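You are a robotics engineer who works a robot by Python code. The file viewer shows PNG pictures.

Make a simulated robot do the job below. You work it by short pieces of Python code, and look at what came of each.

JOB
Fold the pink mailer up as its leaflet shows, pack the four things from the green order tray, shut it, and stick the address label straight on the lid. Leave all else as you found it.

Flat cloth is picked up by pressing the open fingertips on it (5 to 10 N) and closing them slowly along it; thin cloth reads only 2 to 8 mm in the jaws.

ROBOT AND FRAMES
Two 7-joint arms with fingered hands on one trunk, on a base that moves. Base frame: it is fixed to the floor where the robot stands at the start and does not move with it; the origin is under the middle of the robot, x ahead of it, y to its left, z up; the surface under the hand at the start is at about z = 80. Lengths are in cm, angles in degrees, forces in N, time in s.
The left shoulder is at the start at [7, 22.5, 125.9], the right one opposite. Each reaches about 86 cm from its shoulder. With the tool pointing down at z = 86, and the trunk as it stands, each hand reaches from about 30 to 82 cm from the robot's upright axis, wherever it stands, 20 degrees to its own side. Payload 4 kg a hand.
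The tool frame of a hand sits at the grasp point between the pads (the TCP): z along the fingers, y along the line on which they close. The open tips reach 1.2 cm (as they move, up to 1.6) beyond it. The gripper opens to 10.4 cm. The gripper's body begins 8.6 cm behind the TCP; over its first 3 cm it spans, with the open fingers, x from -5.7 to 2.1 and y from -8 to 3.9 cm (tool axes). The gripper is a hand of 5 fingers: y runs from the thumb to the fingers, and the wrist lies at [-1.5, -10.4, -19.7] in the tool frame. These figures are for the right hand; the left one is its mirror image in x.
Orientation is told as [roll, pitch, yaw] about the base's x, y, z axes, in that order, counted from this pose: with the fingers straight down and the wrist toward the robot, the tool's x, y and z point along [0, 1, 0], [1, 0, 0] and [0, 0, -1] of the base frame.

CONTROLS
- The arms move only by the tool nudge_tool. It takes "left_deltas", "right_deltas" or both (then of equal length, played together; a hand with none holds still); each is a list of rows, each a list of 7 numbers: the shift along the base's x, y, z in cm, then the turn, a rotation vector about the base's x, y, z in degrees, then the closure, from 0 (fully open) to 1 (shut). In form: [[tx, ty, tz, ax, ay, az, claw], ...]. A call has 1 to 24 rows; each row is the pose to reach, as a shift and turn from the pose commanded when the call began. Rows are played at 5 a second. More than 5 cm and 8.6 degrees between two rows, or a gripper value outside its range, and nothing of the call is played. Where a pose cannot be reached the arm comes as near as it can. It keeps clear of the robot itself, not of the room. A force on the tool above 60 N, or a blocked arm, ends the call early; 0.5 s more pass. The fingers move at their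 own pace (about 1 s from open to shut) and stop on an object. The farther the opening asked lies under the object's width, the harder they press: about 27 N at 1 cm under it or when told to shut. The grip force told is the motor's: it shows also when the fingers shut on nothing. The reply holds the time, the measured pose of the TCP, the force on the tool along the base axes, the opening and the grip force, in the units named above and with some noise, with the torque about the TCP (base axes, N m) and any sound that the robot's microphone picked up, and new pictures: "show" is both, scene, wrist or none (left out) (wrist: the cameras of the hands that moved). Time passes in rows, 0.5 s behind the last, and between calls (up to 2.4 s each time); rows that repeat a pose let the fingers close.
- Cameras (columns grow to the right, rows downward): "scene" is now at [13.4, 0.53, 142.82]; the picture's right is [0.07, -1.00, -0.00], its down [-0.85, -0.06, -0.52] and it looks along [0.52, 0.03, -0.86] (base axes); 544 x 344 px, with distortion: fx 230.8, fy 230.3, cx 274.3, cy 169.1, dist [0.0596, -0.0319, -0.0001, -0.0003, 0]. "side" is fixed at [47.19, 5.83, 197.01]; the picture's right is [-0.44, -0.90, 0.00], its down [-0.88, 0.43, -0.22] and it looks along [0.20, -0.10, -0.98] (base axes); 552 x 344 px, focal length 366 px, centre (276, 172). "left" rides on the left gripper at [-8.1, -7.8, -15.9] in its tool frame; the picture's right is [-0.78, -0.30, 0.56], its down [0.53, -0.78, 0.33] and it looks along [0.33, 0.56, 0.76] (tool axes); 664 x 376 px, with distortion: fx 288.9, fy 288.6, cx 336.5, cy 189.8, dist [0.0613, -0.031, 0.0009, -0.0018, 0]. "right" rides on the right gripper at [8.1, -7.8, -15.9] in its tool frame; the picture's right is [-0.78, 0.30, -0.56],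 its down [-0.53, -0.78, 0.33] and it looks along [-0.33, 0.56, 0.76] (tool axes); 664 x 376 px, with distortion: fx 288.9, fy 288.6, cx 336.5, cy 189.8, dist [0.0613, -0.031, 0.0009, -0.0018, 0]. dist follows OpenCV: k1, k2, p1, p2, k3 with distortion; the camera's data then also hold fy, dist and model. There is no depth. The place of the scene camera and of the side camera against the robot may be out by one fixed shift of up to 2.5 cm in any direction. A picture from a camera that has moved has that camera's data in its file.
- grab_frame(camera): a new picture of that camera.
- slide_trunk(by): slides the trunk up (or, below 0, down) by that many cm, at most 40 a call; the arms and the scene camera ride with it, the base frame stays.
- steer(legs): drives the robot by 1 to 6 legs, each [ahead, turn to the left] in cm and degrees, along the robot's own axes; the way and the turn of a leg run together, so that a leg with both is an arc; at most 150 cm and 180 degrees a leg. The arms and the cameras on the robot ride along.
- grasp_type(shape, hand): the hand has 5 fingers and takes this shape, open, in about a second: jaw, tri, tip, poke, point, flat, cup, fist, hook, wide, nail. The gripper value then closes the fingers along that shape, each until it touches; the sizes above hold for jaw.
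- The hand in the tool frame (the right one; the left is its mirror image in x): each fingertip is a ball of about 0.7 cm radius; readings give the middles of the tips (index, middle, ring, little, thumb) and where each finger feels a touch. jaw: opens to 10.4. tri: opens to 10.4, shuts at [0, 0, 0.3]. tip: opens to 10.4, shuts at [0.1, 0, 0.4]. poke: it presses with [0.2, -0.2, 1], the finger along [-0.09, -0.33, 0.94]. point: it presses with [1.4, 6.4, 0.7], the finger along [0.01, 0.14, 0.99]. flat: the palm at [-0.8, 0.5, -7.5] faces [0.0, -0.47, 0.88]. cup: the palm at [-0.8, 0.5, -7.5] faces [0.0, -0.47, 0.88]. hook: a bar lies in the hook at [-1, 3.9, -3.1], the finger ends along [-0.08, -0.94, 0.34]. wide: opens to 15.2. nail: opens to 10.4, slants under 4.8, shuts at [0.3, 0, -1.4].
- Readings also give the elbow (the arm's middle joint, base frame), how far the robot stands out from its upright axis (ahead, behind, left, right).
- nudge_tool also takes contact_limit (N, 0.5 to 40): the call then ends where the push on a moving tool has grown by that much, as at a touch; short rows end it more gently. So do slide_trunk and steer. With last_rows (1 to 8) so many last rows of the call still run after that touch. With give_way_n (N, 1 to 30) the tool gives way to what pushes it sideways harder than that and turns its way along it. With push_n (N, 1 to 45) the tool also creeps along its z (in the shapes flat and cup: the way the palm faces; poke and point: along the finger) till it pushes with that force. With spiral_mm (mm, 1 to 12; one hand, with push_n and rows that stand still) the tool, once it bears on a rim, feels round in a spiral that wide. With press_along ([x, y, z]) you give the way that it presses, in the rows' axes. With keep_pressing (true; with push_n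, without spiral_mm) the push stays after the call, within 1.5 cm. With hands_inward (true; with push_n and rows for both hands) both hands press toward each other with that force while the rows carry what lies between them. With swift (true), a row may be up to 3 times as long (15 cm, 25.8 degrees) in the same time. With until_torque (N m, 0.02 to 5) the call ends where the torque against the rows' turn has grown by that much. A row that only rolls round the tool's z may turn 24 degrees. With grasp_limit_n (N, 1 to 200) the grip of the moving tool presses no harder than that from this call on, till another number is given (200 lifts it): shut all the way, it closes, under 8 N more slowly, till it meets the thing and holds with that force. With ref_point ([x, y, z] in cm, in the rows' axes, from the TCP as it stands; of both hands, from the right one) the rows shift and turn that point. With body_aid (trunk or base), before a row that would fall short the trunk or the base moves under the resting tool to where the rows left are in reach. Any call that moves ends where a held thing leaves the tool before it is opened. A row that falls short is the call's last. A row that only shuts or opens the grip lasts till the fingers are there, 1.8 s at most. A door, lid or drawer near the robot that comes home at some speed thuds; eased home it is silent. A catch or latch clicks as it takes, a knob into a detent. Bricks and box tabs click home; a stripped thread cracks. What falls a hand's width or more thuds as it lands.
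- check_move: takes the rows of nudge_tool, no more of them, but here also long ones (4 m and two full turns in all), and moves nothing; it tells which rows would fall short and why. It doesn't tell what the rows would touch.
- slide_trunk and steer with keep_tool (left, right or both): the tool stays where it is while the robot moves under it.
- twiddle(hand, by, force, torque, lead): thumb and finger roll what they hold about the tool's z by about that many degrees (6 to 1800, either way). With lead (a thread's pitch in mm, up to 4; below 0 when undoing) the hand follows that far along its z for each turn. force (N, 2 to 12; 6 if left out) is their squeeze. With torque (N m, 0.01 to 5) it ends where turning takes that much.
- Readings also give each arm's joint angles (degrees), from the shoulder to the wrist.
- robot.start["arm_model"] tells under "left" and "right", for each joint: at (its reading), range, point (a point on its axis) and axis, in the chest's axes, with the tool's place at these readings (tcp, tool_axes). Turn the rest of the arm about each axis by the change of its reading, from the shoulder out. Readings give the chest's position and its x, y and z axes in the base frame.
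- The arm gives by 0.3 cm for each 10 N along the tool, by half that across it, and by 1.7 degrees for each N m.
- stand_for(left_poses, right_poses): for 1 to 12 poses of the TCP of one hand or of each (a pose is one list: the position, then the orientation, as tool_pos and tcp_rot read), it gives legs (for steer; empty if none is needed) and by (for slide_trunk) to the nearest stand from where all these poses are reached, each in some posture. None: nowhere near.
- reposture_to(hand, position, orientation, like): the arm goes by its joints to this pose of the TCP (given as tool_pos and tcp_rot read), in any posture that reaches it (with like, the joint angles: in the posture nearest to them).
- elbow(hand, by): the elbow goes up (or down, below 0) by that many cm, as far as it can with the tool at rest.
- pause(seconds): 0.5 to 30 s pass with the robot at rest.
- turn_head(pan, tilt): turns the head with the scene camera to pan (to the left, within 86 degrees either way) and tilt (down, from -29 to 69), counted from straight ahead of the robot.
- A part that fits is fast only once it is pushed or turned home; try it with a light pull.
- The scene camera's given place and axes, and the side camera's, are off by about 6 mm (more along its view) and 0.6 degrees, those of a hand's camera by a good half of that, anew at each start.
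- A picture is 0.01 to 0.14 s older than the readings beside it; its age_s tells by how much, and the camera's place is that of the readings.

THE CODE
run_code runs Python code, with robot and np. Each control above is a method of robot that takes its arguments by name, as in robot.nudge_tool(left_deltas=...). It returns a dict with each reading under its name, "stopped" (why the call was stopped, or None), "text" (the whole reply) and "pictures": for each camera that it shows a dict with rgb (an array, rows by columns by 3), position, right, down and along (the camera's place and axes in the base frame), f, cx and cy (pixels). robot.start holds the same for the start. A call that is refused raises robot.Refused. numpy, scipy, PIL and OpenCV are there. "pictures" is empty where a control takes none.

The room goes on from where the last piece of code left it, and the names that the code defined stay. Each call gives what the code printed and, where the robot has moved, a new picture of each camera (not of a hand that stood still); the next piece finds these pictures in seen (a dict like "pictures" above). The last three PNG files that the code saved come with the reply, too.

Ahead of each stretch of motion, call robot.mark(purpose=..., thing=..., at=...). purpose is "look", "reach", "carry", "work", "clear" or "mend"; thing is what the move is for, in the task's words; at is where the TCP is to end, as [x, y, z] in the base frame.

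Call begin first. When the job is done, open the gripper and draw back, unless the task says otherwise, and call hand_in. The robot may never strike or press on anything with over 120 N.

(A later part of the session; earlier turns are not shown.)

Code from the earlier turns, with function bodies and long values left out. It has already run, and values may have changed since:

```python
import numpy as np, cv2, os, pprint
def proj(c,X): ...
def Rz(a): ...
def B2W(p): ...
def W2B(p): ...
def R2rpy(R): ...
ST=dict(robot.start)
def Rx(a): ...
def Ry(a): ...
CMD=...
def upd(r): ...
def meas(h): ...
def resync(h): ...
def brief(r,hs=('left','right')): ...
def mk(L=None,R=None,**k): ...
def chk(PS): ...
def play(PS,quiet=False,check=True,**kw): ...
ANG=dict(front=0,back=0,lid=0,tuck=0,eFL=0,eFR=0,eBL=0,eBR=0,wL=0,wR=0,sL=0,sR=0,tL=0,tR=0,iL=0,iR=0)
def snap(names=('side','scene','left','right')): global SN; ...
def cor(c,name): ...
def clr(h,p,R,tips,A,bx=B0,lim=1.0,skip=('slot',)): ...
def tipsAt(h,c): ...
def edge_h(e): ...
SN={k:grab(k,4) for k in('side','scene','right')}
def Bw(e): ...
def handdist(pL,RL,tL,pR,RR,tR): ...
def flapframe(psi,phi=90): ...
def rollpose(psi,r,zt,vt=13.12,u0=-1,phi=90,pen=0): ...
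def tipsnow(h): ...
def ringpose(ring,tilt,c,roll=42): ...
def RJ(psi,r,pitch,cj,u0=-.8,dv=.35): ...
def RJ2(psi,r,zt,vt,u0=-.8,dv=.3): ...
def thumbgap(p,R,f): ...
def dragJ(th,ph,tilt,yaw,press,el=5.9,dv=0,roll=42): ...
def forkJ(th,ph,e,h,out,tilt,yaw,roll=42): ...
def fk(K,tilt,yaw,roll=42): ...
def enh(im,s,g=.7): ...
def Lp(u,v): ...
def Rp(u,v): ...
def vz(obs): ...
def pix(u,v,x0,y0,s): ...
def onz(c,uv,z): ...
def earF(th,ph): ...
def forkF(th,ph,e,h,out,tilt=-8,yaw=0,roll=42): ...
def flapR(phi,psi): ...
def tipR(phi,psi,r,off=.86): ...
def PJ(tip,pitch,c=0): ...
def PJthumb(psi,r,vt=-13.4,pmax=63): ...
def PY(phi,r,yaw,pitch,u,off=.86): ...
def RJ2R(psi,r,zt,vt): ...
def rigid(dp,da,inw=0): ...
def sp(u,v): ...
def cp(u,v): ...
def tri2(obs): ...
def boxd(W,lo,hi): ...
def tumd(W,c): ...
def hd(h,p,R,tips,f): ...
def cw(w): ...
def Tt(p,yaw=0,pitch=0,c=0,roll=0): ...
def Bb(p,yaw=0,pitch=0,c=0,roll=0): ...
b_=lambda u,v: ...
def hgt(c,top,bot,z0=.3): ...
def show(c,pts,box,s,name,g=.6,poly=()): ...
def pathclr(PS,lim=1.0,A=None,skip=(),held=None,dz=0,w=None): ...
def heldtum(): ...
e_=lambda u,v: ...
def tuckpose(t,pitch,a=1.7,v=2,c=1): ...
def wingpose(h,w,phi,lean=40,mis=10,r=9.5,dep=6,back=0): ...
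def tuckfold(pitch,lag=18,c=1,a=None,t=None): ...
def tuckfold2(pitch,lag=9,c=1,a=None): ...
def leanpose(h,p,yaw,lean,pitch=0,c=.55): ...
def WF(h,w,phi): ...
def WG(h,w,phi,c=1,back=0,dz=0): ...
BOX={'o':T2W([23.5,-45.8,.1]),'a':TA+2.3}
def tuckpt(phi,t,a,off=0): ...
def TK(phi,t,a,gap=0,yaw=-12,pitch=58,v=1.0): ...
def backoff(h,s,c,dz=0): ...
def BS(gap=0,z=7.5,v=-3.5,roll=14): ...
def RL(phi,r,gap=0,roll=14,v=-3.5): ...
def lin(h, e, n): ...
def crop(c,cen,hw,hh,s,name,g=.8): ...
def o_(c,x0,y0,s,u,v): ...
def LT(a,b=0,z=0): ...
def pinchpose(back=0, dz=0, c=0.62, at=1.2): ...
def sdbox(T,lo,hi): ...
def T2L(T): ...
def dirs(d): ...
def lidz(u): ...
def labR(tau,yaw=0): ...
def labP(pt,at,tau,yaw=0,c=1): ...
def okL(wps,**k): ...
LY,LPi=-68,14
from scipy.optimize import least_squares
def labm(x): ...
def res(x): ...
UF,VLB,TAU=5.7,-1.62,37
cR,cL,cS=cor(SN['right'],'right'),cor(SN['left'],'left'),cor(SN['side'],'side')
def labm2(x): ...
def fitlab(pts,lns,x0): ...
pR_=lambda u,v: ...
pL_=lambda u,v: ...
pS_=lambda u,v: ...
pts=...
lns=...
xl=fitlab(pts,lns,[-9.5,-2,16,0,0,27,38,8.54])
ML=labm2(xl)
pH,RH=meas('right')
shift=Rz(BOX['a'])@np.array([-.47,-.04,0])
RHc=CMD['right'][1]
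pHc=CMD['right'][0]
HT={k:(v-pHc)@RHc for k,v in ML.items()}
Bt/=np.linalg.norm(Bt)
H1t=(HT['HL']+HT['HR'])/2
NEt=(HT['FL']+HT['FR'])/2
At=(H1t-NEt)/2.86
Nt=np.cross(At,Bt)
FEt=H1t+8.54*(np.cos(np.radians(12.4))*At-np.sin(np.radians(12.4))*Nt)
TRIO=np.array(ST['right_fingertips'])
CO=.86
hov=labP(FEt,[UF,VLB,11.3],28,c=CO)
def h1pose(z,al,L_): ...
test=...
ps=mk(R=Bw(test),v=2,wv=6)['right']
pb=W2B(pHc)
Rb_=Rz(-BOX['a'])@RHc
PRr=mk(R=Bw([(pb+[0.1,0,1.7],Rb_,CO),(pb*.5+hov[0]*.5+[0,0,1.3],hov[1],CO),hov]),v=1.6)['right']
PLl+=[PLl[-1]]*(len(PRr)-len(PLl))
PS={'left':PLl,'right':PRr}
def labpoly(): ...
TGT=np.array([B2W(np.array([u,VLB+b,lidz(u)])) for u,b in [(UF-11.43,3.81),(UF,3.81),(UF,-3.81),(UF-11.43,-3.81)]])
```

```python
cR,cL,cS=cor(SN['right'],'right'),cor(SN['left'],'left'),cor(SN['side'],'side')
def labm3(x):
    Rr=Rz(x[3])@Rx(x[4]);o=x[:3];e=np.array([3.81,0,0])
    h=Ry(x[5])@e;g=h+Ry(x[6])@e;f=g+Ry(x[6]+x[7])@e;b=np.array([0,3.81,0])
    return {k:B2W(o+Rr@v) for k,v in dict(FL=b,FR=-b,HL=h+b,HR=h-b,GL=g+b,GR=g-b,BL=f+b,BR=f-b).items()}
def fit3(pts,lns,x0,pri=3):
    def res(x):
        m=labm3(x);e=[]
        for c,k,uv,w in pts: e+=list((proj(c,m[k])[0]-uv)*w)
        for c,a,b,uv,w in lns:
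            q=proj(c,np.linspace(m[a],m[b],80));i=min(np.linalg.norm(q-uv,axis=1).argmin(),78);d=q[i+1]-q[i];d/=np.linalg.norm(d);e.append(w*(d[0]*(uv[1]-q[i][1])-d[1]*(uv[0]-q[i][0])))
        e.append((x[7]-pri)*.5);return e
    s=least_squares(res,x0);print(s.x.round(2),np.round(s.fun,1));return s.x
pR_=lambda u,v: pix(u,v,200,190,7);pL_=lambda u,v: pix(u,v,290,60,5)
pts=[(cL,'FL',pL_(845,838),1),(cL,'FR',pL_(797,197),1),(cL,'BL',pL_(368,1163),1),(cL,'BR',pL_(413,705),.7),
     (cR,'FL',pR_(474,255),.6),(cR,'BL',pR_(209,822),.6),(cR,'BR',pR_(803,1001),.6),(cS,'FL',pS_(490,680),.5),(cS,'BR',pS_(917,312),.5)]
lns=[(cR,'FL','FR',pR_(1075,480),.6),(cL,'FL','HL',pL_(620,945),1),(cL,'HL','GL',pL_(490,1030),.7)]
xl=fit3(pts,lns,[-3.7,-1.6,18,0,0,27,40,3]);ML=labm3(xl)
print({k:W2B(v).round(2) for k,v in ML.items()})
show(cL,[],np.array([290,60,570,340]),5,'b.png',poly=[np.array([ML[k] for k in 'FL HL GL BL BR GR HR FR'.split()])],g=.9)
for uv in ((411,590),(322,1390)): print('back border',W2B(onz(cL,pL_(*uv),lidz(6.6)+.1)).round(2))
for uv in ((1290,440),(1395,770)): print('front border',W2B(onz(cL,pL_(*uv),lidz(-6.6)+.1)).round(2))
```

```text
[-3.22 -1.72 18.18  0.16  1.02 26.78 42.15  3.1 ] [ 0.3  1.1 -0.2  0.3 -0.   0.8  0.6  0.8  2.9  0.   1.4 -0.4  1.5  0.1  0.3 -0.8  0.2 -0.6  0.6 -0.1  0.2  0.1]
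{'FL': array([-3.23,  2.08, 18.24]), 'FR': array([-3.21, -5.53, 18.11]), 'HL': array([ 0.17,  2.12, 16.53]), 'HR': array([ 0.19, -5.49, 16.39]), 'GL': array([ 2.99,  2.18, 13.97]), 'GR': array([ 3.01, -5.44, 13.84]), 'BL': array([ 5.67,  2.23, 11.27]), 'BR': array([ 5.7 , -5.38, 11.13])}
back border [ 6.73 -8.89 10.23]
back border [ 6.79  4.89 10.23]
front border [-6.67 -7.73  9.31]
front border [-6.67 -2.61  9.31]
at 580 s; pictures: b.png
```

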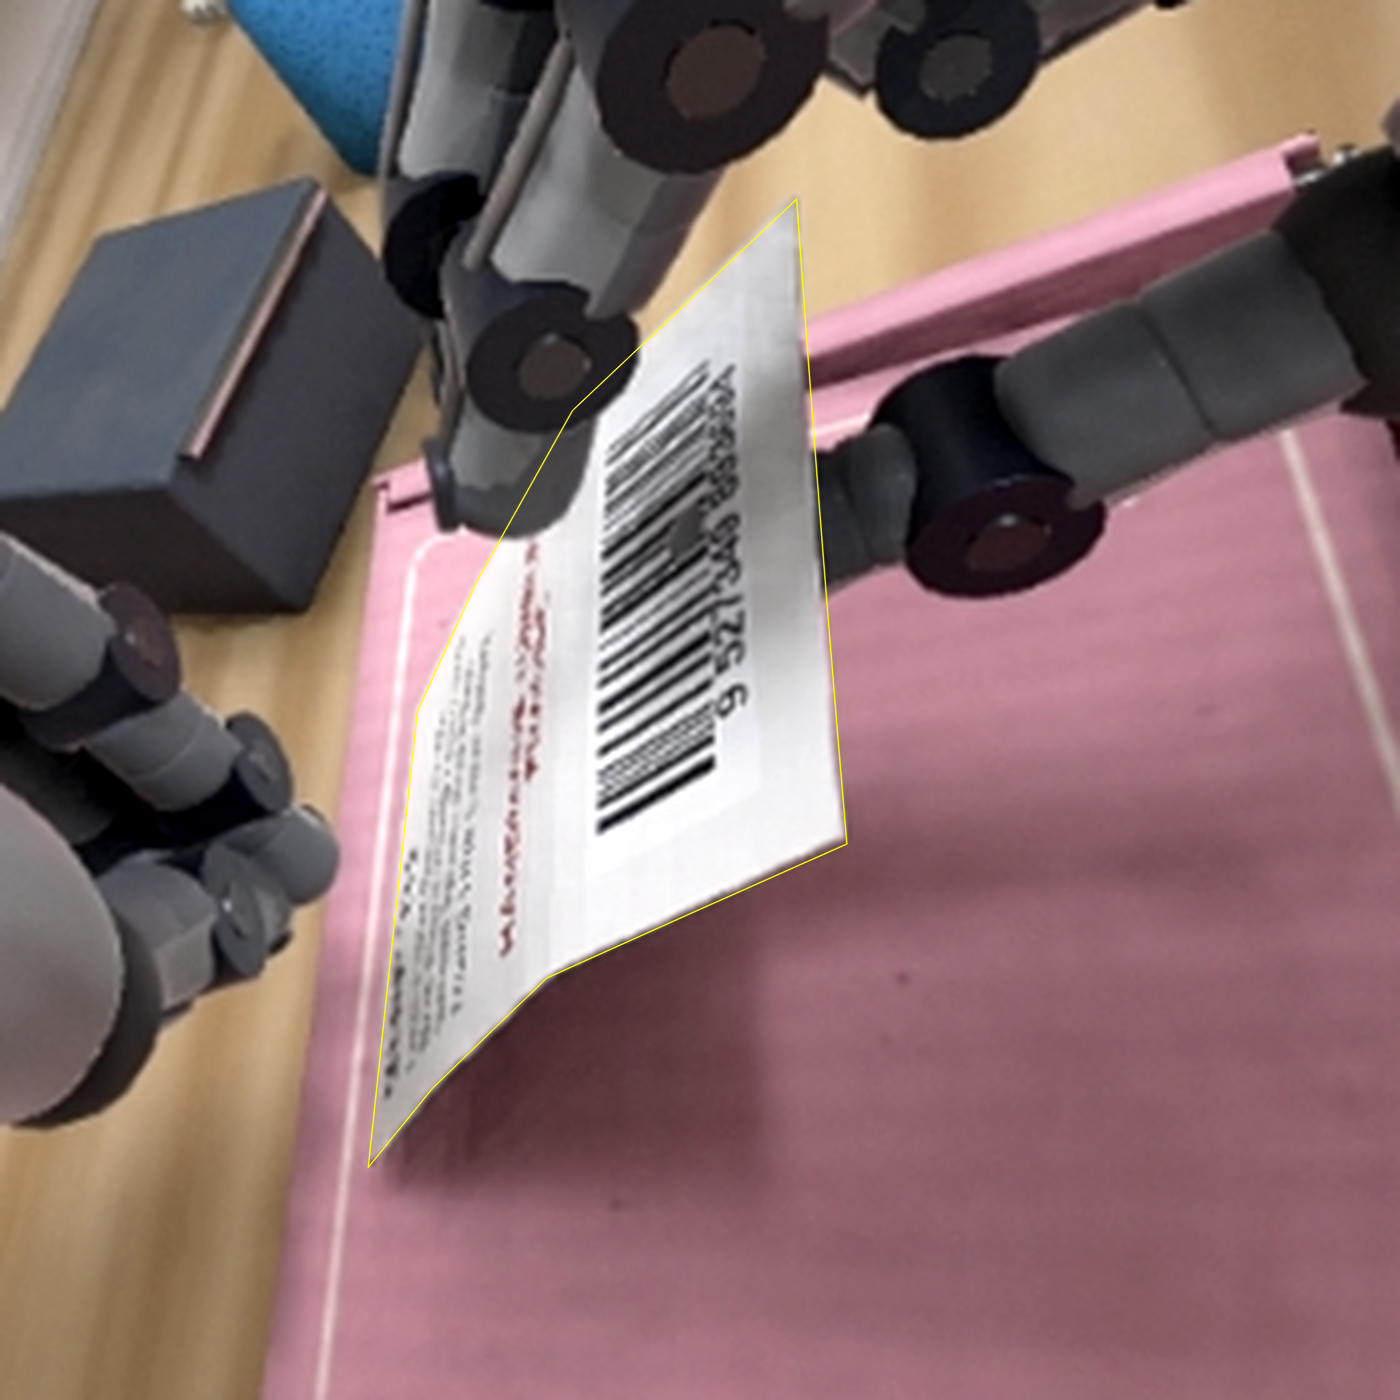

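```python
from scipy.optimize import fsolve
RHc=CMD['right'][1];pHc=CMD['right'][0]
HT={k:(v-pHc)@RHc for k,v in ML.items()}
H1t=(HT['HL']+HT['HR'])/2;NEt=(HT['FL']+HT['FR'])/2;FEt=(HT['BL']+HT['BR'])/2
Bt=Rx(-.0)@(HT['HL']-HT['HR']);Bt/=np.linalg.norm(Bt)
Bt=Bt*.6+.4*(RHc.T@Rz(BOX['a'])@np.array([0,1.,0]));Bt/=np.linalg.norm(Bt)
At=(H1t-NEt);At-=Bt*(At@Bt);At/=np.linalg.norm(At);Nt=np.cross(At,Bt)
ZT=lidz(UF)
def reach3(a1,zH):
    sd=lambda a:np.sin(np.radians(a));cd=lambda a:np.cos(np.radians(a))
    f=lambda x:[.0955*(x[0]-a1)-(1.5*cd(x[0])+.5*cd(x[1])-x[2]*(cd(x[0])+cd(x[1]))),.0955*(x[1]-x[0])-(.5-x[2])*cd(x[1]),3.81*(sd(x[0])+sd(x[1]))-(zH-ZT)]
    x=fsolve(f,[30,20,.5])
    if x[1]<-4: x[1]=-4;x[0]=np.degrees(np.arcsin((zH-ZT)/3.81-sd(-4)))
    return 3.81*(cd(x[0])+cd(x[1])),x
path=[labP(FEt,[UF,VLB,10.65],27,c=CO),labP(FEt,[UF,VLB,ZT],27,c=CO)]
ZH=lidz(UF-7.6)
for zH,a1 in ((14.6,30),(13.6,34),(12.6,39),(11.7,44),(10.9,49),(10.3,54),(ZH+.25,57),(ZH+.12,58)):
    L_,x=reach3(a1,zH);e=labP(H1t,[UF-L_,VLB,zH],a1,c=CO);path.append(e)
    pw,Rw,_=Bw([e])[0];print(zH,a1,round(L_,2),x.round(1),e[0].round(2),clr('right',pw,Rw,TRIO,ANG,bx=BOX,lim=1.5,skip=('slot','e','i','w','tuck','floor')))
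PS={'right':Bw(path)}
robot.mark(purpose='mend',thing='address label',at=PS['right'][-1][0].tolist())
r=play(PS,contact_limit=3);print(ST['right_fingertips'])
snap()
show(cor(SN['side'],'side'),[],np.array([200,160,296,240]),14,'a.png',poly=[TGT],g=1)
show(cor(SN['left'],'left'),[],np.array([340,100,620,360]),5,'b.png',poly=[TGT],g=.9)
show(cor(SN['right'],'right'),[],np.array([180,170,400,360]),6,'c.png',poly=[TGT],g=.7)
```

```text
14.6 30 6.2 [36.1 35.   0.6] [-2.74 -2.01 16.55] {}
13.6 34 6.79 [30.1 23.5  1.2] [-3.19 -2.01 15.7 ] {}
12.6 39 7.18 [24.8 12.6  1.7] [-3.38 -2.01 14.88] {}
11.7 44 7.38 [20.3  3.1  2.2] [-3.38 -2.01 14.13] {}
10.9 49 7.48 [15.2 -4.   2.6] [-3.26 -2.01 13.47] {}
10.3 54 7.59 [ 6. -4.  3.] [-3.14 -2.01 12.99] {'lid': (1.3, 'thumb')}
9.8879 57 7.61 [-0.2 -4.   3.2] [-3.02 -2.01 12.64] {'lid': (1.0, 'thumb')}
9.7579 58 7.61 [-2.2 -4.   3.3] [-2.97 -2.01 12.53] {'lid': (0.9, 'thumb')}
10 rows: every row is in reach
 > right_touch: [-, -, -, -, [0.14, -0.92, 0.35]]
 > right joints allow a turn about the tool's z of: [30.0, -130.0]
right pos [62.02, 6.13, 92.71] B [-2.9 -1.8 12.6] rot [16.2, -37.1, -34.8] F [-0.3, 1.0, 1.3] w 1.54 g 0.1 q [-21, 14, -35, 115, 118, 32, -102]
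[[0.91, 1.3, 0.34], [-0.88, 1.32, 0.46], [-2.53, -0.69, -5.62], [-3.7, -0.94, -6.18], [0.01, -1.62, 0.37]]
at 584 s; pictures: scene, right, side, a.png, b.png, c.png
```

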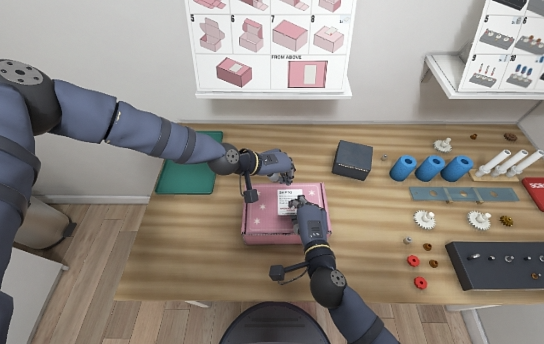

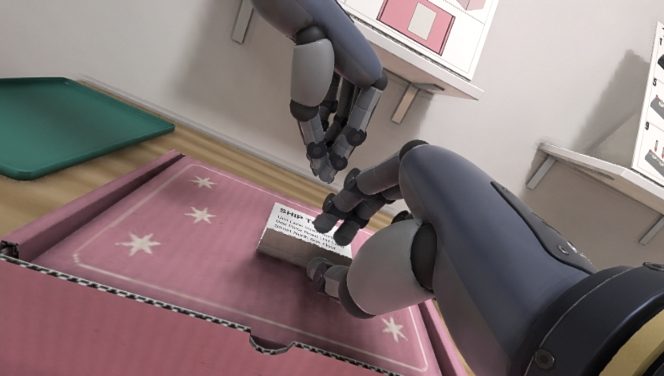

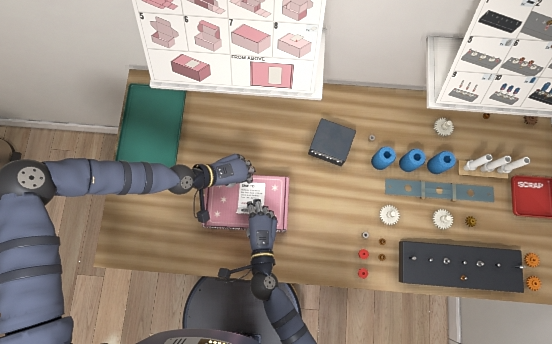

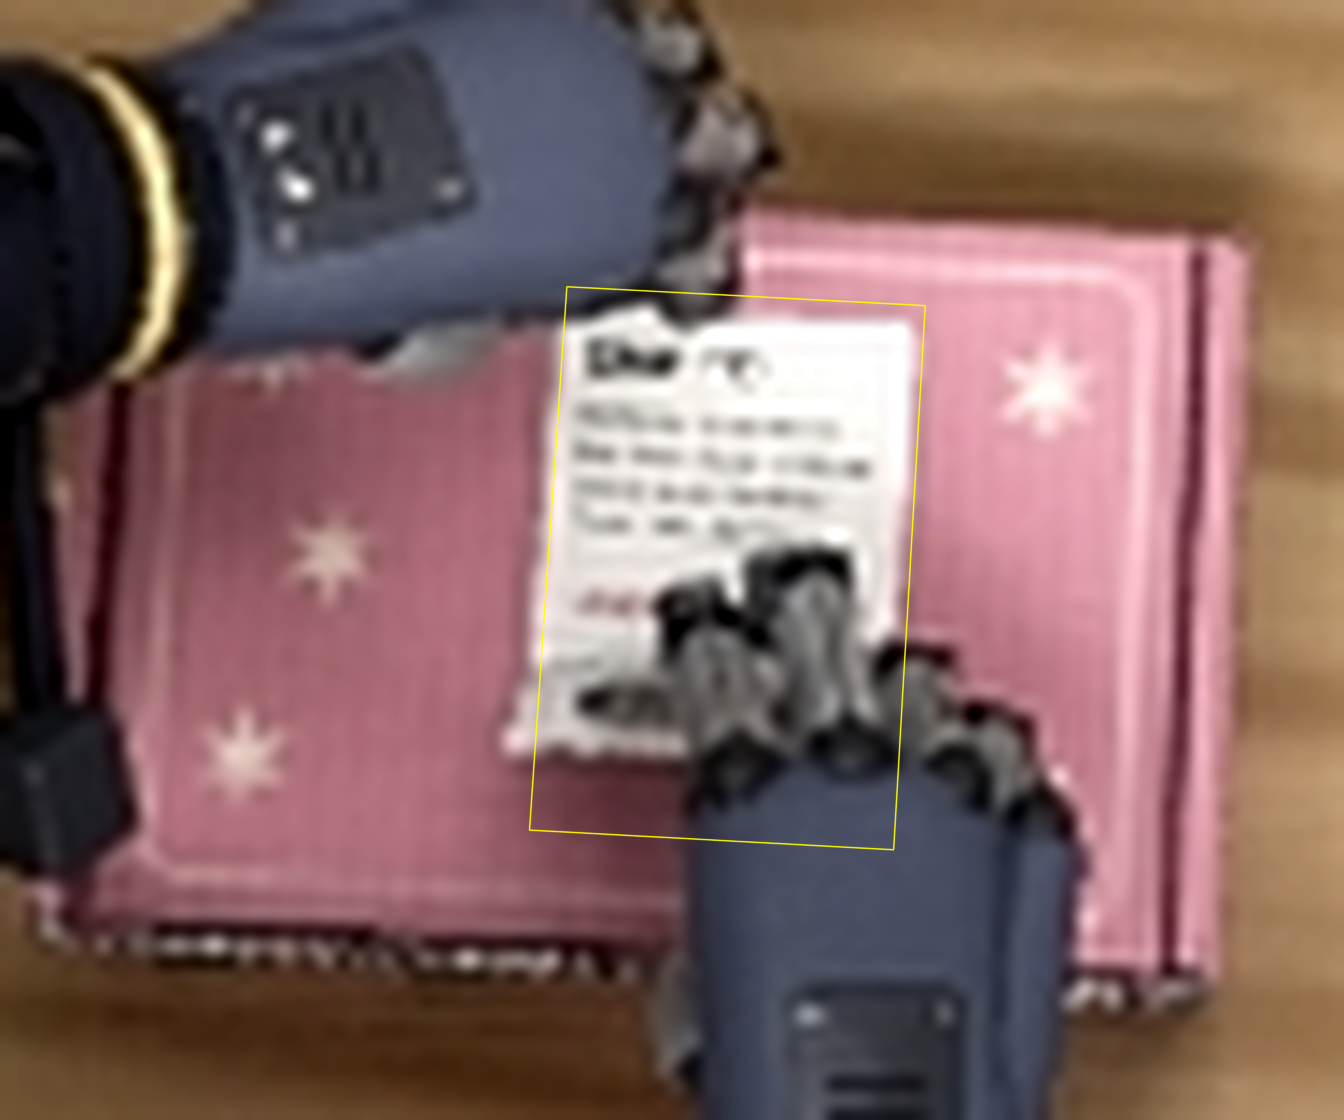

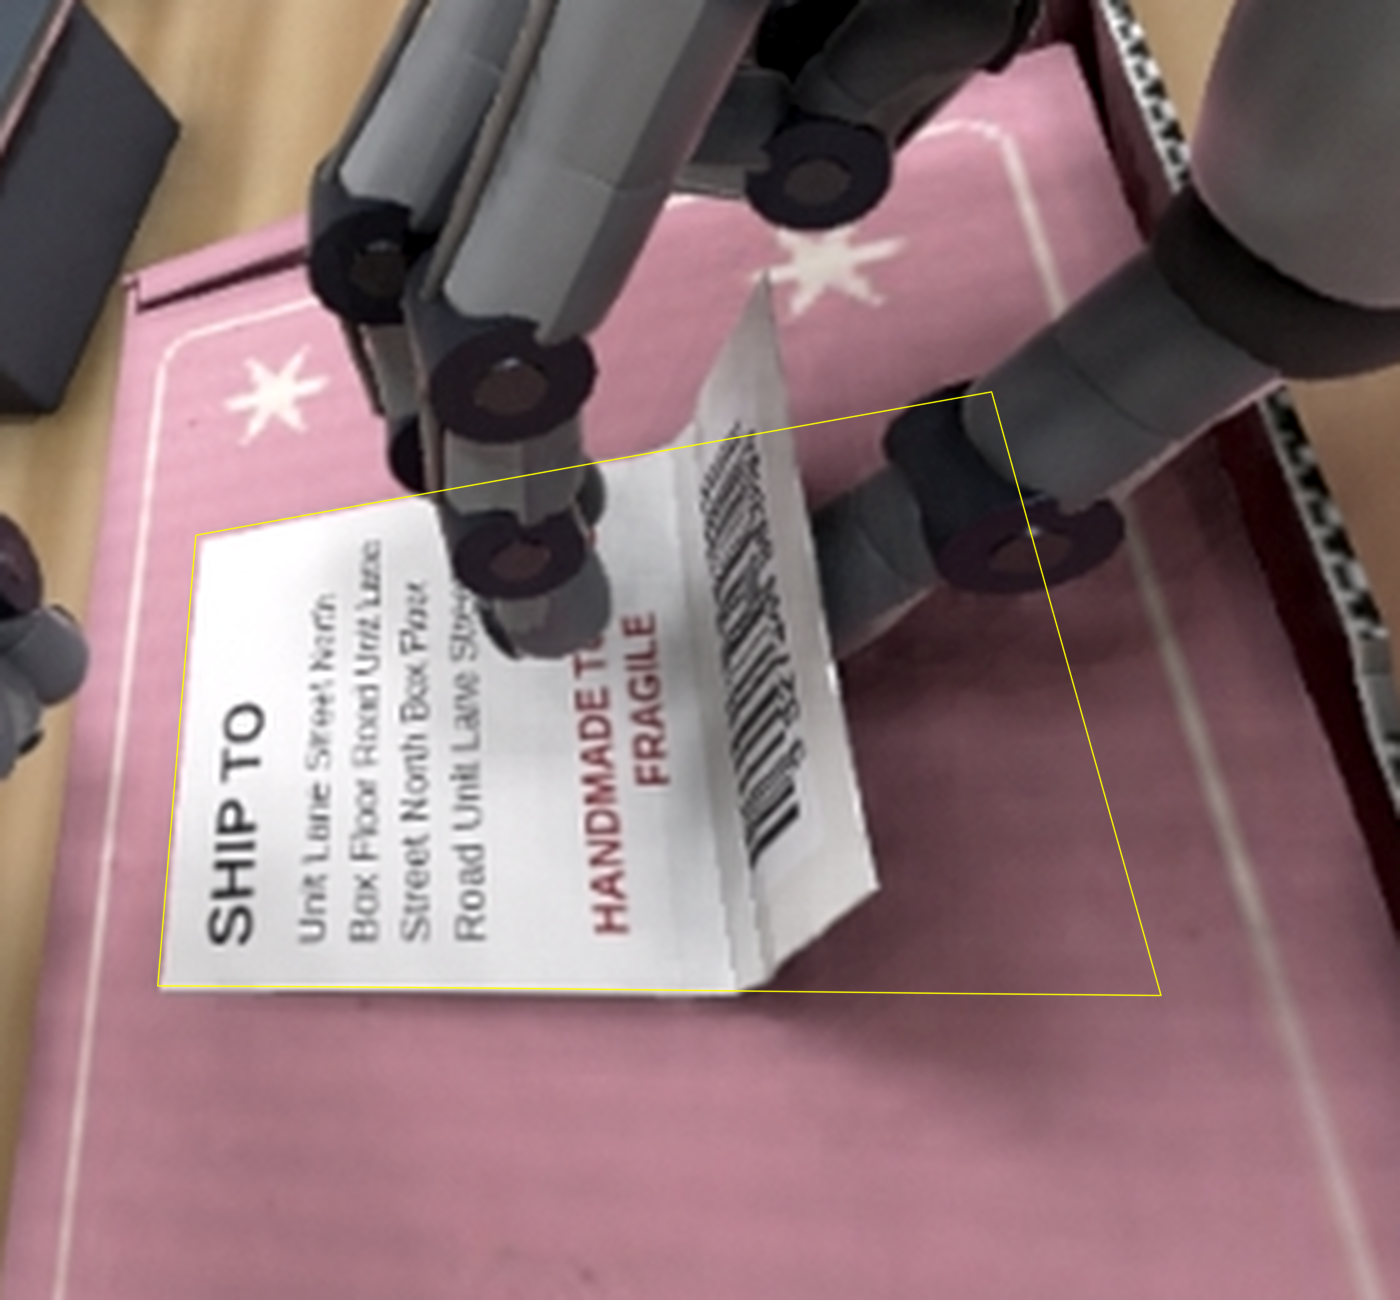

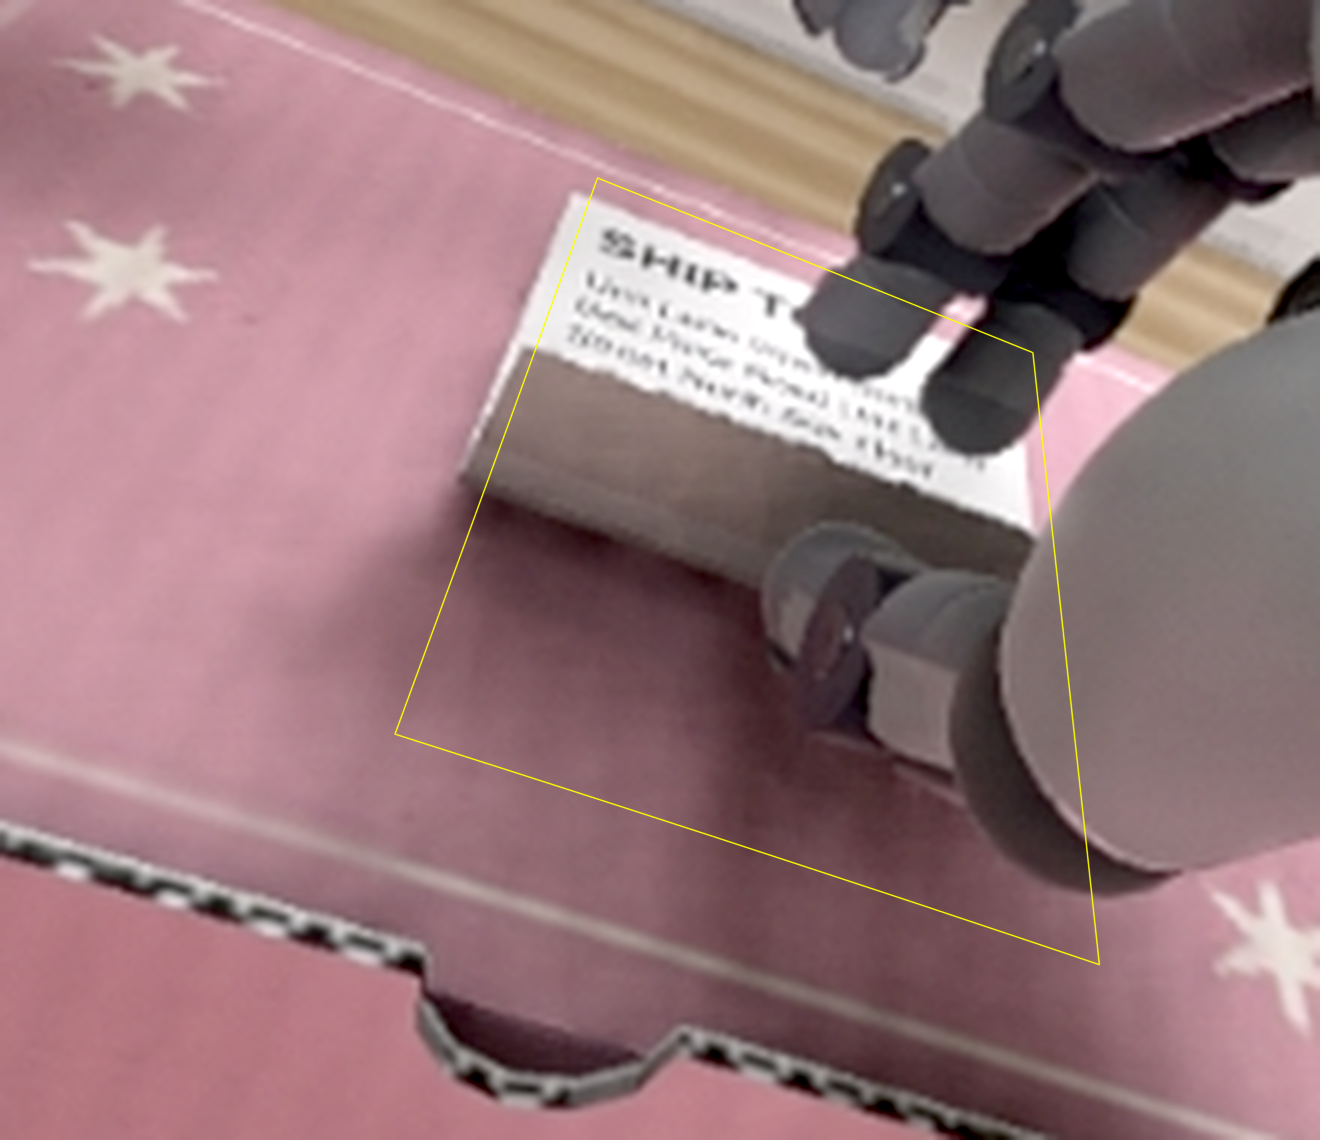

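```python
PS=mk(L=[Bb([4.3,-1.2,13.0],LY,LPi,1),Bb([4.0,-1.5,11.6],LY,LPi,1)],v=1.8)
pR,RR_=meas('right');print(handdist(*Bb([2.1,-.9,11.1],LY,LPi,1)[:2],tipsAt('left',1),pR,RR_,TRIO))
robot.mark(purpose='work',thing='address label',at=B2W(np.array([2.1,-.9,11.1])).tolist())
r=play(PS,quiet=True)
dv=Rz(BOX['a'])@np.array([-1.9,.6,-.13])
rows=[[*(dv*f).tolist(),0,0,0,1] for f in (0,0,0,0,0,0,.2,.4,.6,.8,1,1,1,1)]
r=upd(robot.nudge_tool(left_deltas=rows,push_n=10,press_along=[0,0,-1],keep_pressing=True));resync('left');brief(r)
snap()
show(cor(SN['side'],'side'),[],np.array([200,160,296,240]),14,'a.png',poly=[TGT],g=1)
show(cor(SN['left'],'left'),[],np.array([250,100,550,360]),5,'b.png',poly=[TGT],g=.9)
show(cor(SN['right'],'right'),[],np.array([180,170,400,360]),6,'c.png',poly=[TGT],g=.7)
```

```text
(np.float64(1.3), 'index', 'middle')
4 rows: every row is in reach
 > left_mean force: [1.65, -2.28, 9.64]
 > left_still pressing with: 10
 > left_touch: [-, [1.02, 0.08, 0.65], -, -, -]
 > right_mean force: [-0.13, 0.06, -0.05]
 > left joints allow a turn about the tool's z of: [180.0, -20.0]
left pos [67.03, 4.61, 91.07] B [ 2.2 -0.7 11. ] rot [0.0, -14.2, -96.8] F [1.2, -2.0, 11.1] w 0.01 g 27.4 q [86, 18, -136, 97, 147, 16, -57]
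right pos [61.97, 6.13, 92.75] B [-3.  -1.8 12.7] rot [16.3, -37.1, -34.7] F [0.2, 0.1, 0.1] w 1.33 g 0.1 q [-21, 14, -35, 115, 118, 32, -102]
at 589 s; pictures: scene, left, side, a.png, b.png, c.png
```

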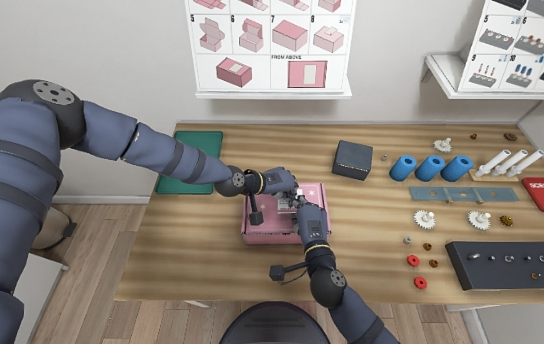

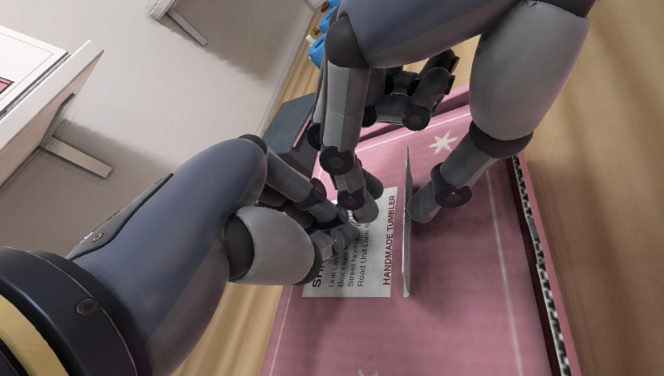

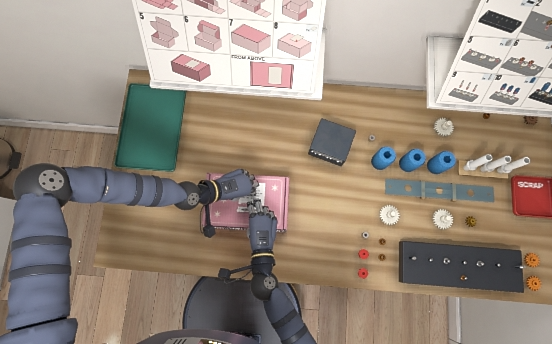

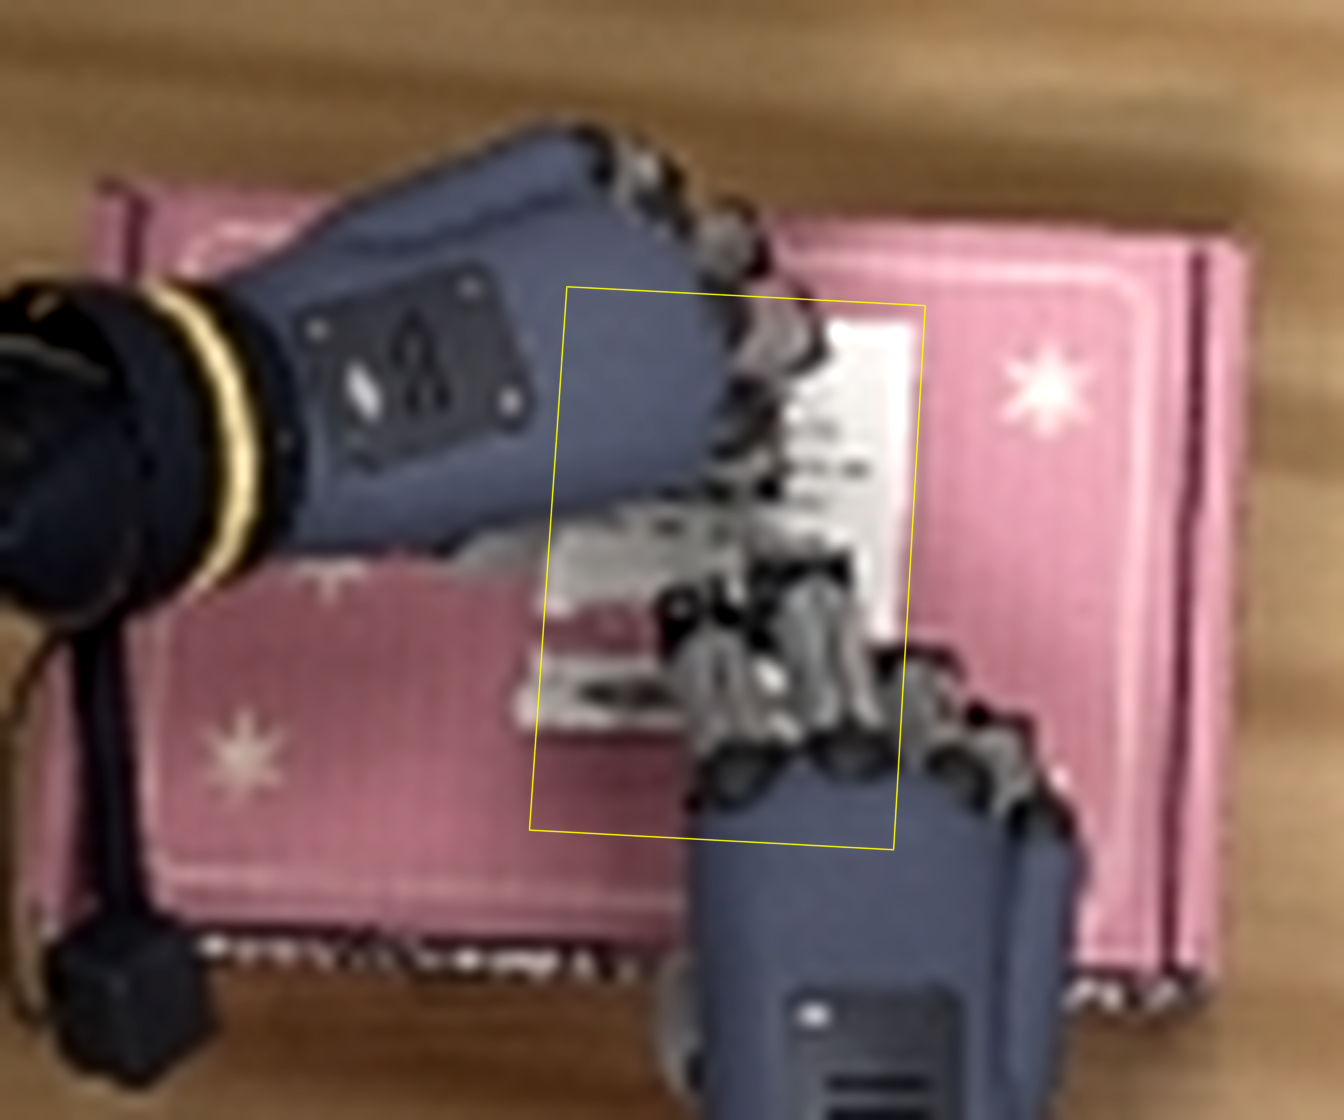

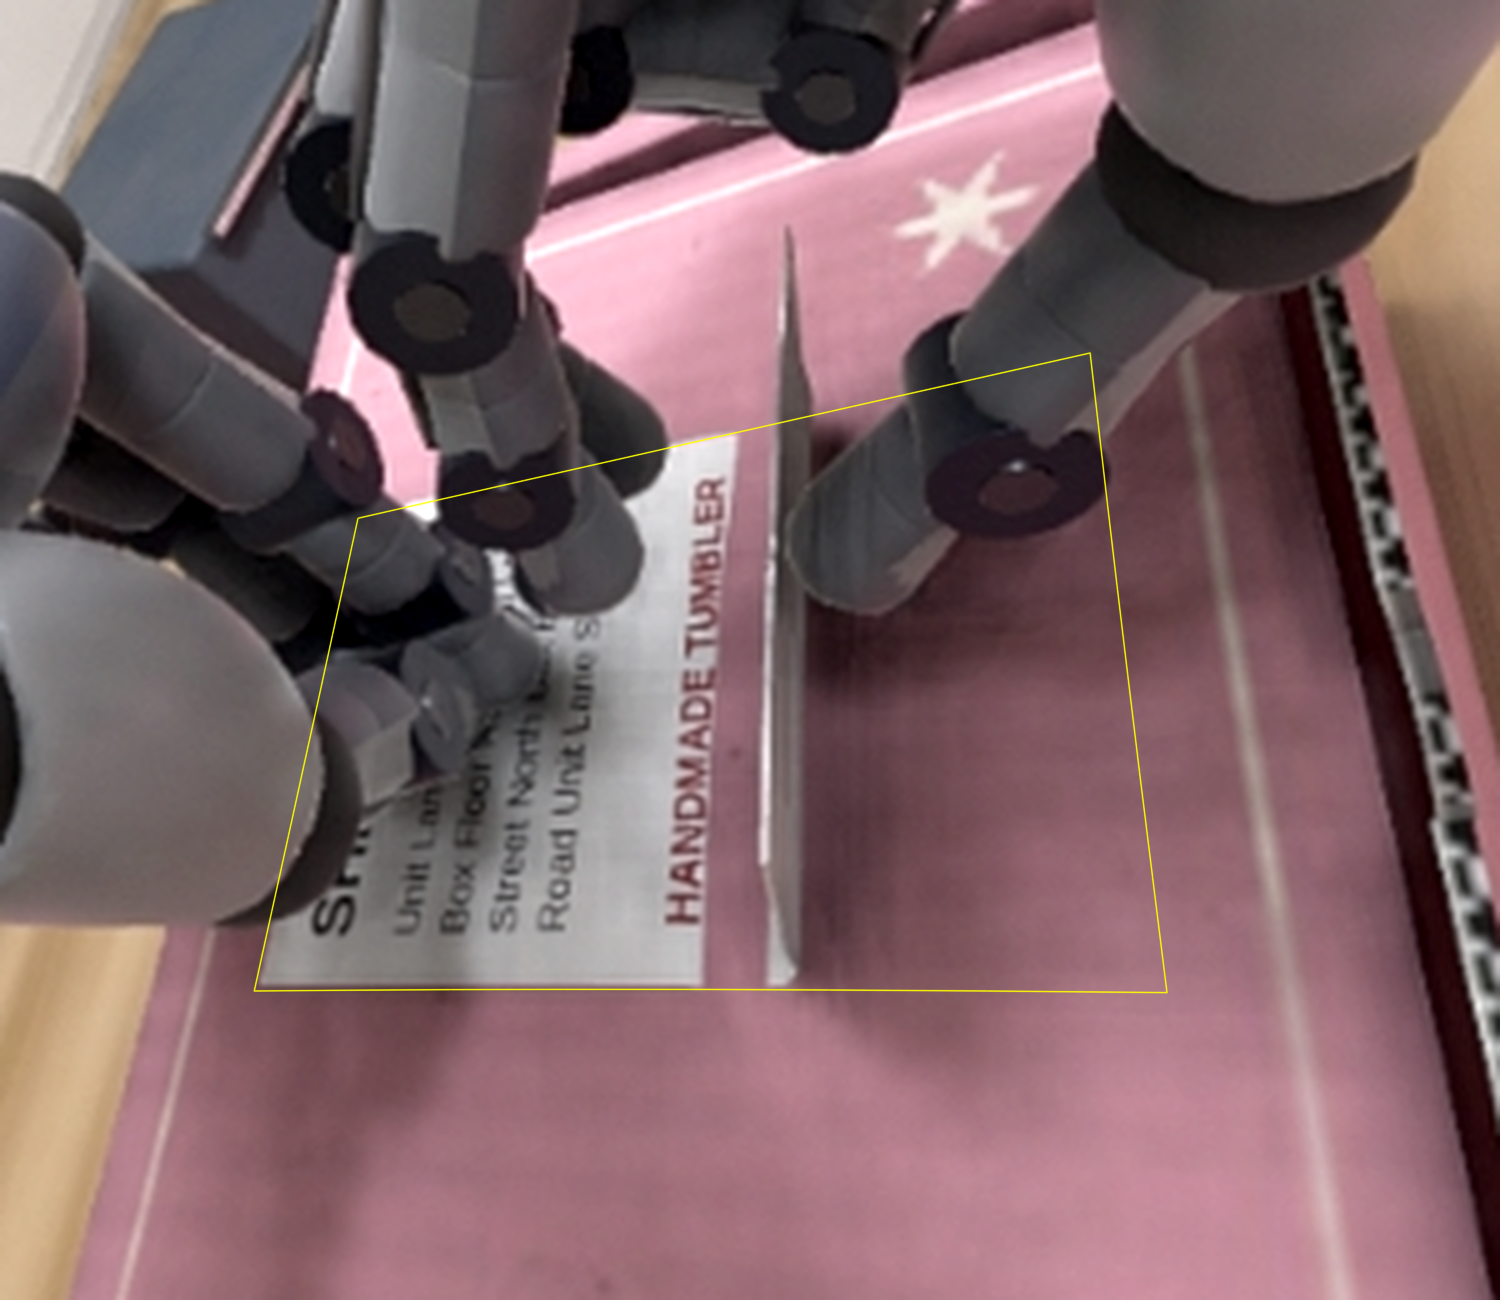

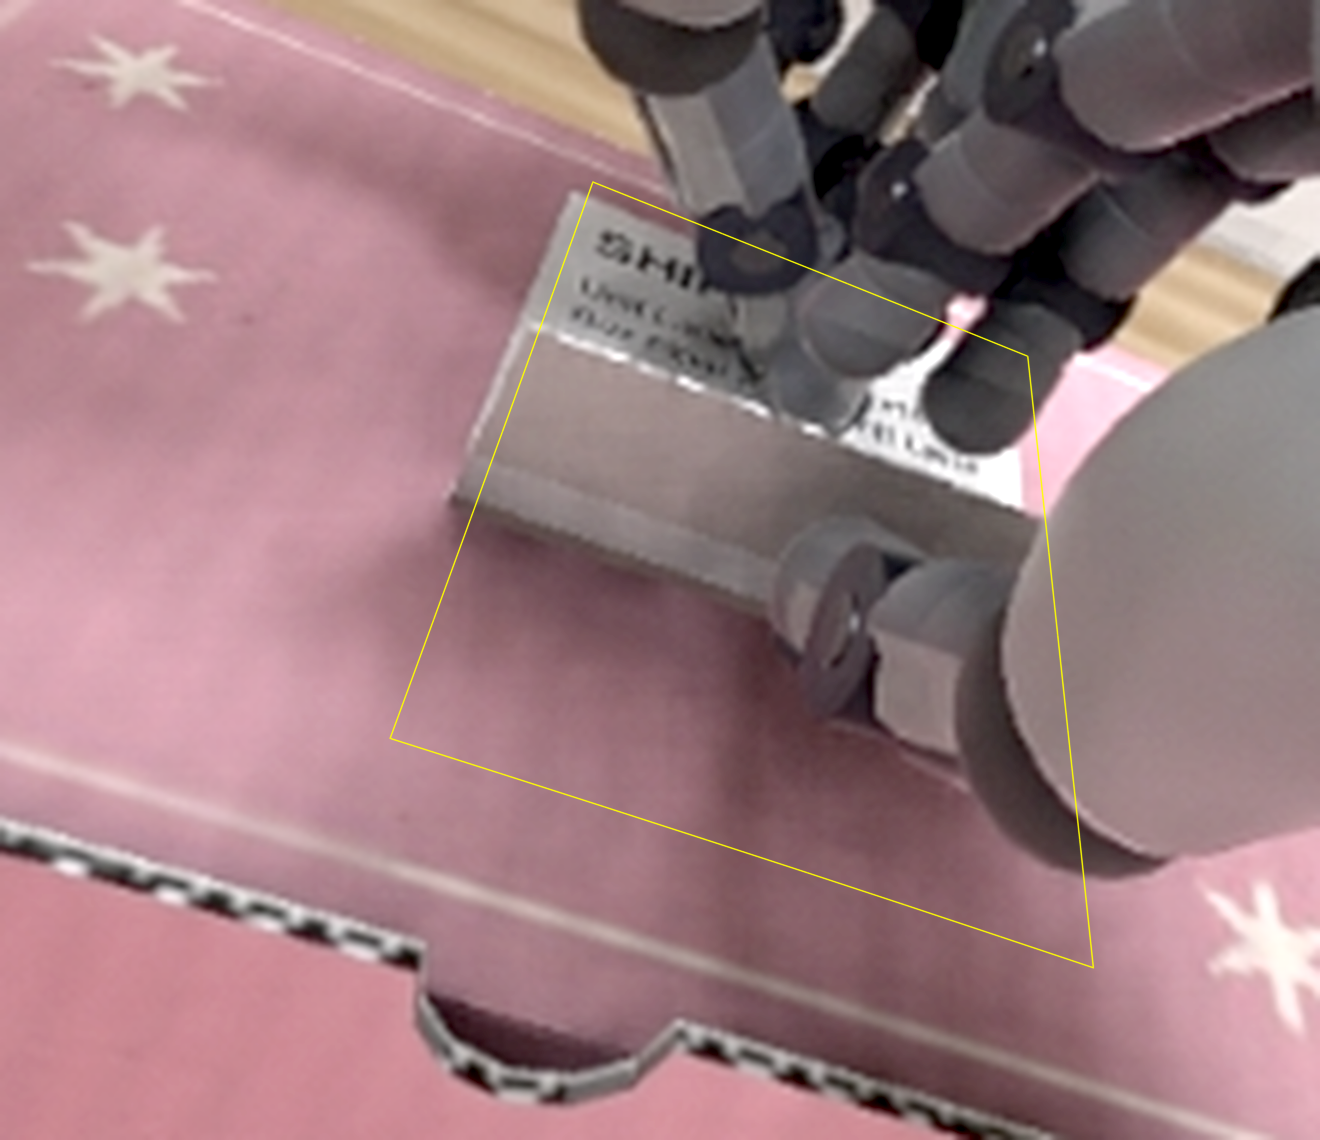

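```python
pb=W2B(CMD['right'][0]);Rb_=Rz(-BOX['a'])@CMD['right'][1]
d_=np.array([-np.cos(np.radians(32)),0,np.sin(np.radians(32))])
PS={'right':Bw([(pb+s_*d_,Rb_,CO) for s_ in (.4,.9,1.5,2.2,3.0,3.9,4.8)])}
for pw,Rw,_ in PS['right']: print(clr('right',pw,Rw,TRIO,ANG,bx=BOX,lim=2,skip=('slot','e','i','w','tuck','floor')),end=' ')
robot.mark(purpose='clear',thing='address label',at=PS['right'][-1][0].tolist())
r=play(PS,contact_limit=2.5);brief(r,['left'])
snap()
show(cor(SN['side'],'side'),[],np.array([200,160,296,240]),14,'a.png',poly=[TGT],g=1)
show(cor(SN['left'],'left'),[],np.array([250,100,550,360]),5,'b.png',poly=[TGT],g=.9)
show(cor(SN['right'],'right'),[],np.array([180,170,400,360]),6,'c.png',g=.7)
```

```text
{'lid': (1.1, 'thumb')} {'lid': (1.4, 'thumb')} {'lid': (1.8, 'thumb')} {} {} {} {} 7 rows: every row is in reach
 > left_still pressing with: 10
 > left_touch: [-, [0.98, 0.07, 0.63], -, -, -]
 > right joints allow a turn about the tool's z of: [30.0, -130.0]
right pos [58.37, 8.02, 95.42] B [-7.  -1.9 15.3] rot [16.3, -37.1, -34.7] F [0.0, 0.3, -0.4] w 1.33 g 0.2 q [-27, 16, -37, 123, 116, 34, -104]
 > left_still pressing with: 10
 > left_touch: [-, [0.98, 0.07, 0.63], -, -, -]
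 > right joints allow a turn about the tool's z of: [30.0, -130.0]
left pos [67.03, 4.63, 91.08] B [ 2.2 -0.7 11. ] rot [0.0, -14.2, -96.8] F [0.5, -1.9, 9.2] w 0.01 g 26.8 q [86, 18, -136, 97, 147, 16, -56]
at 591 s; pictures: scene, right, side, a.png, b.png, c.png
```

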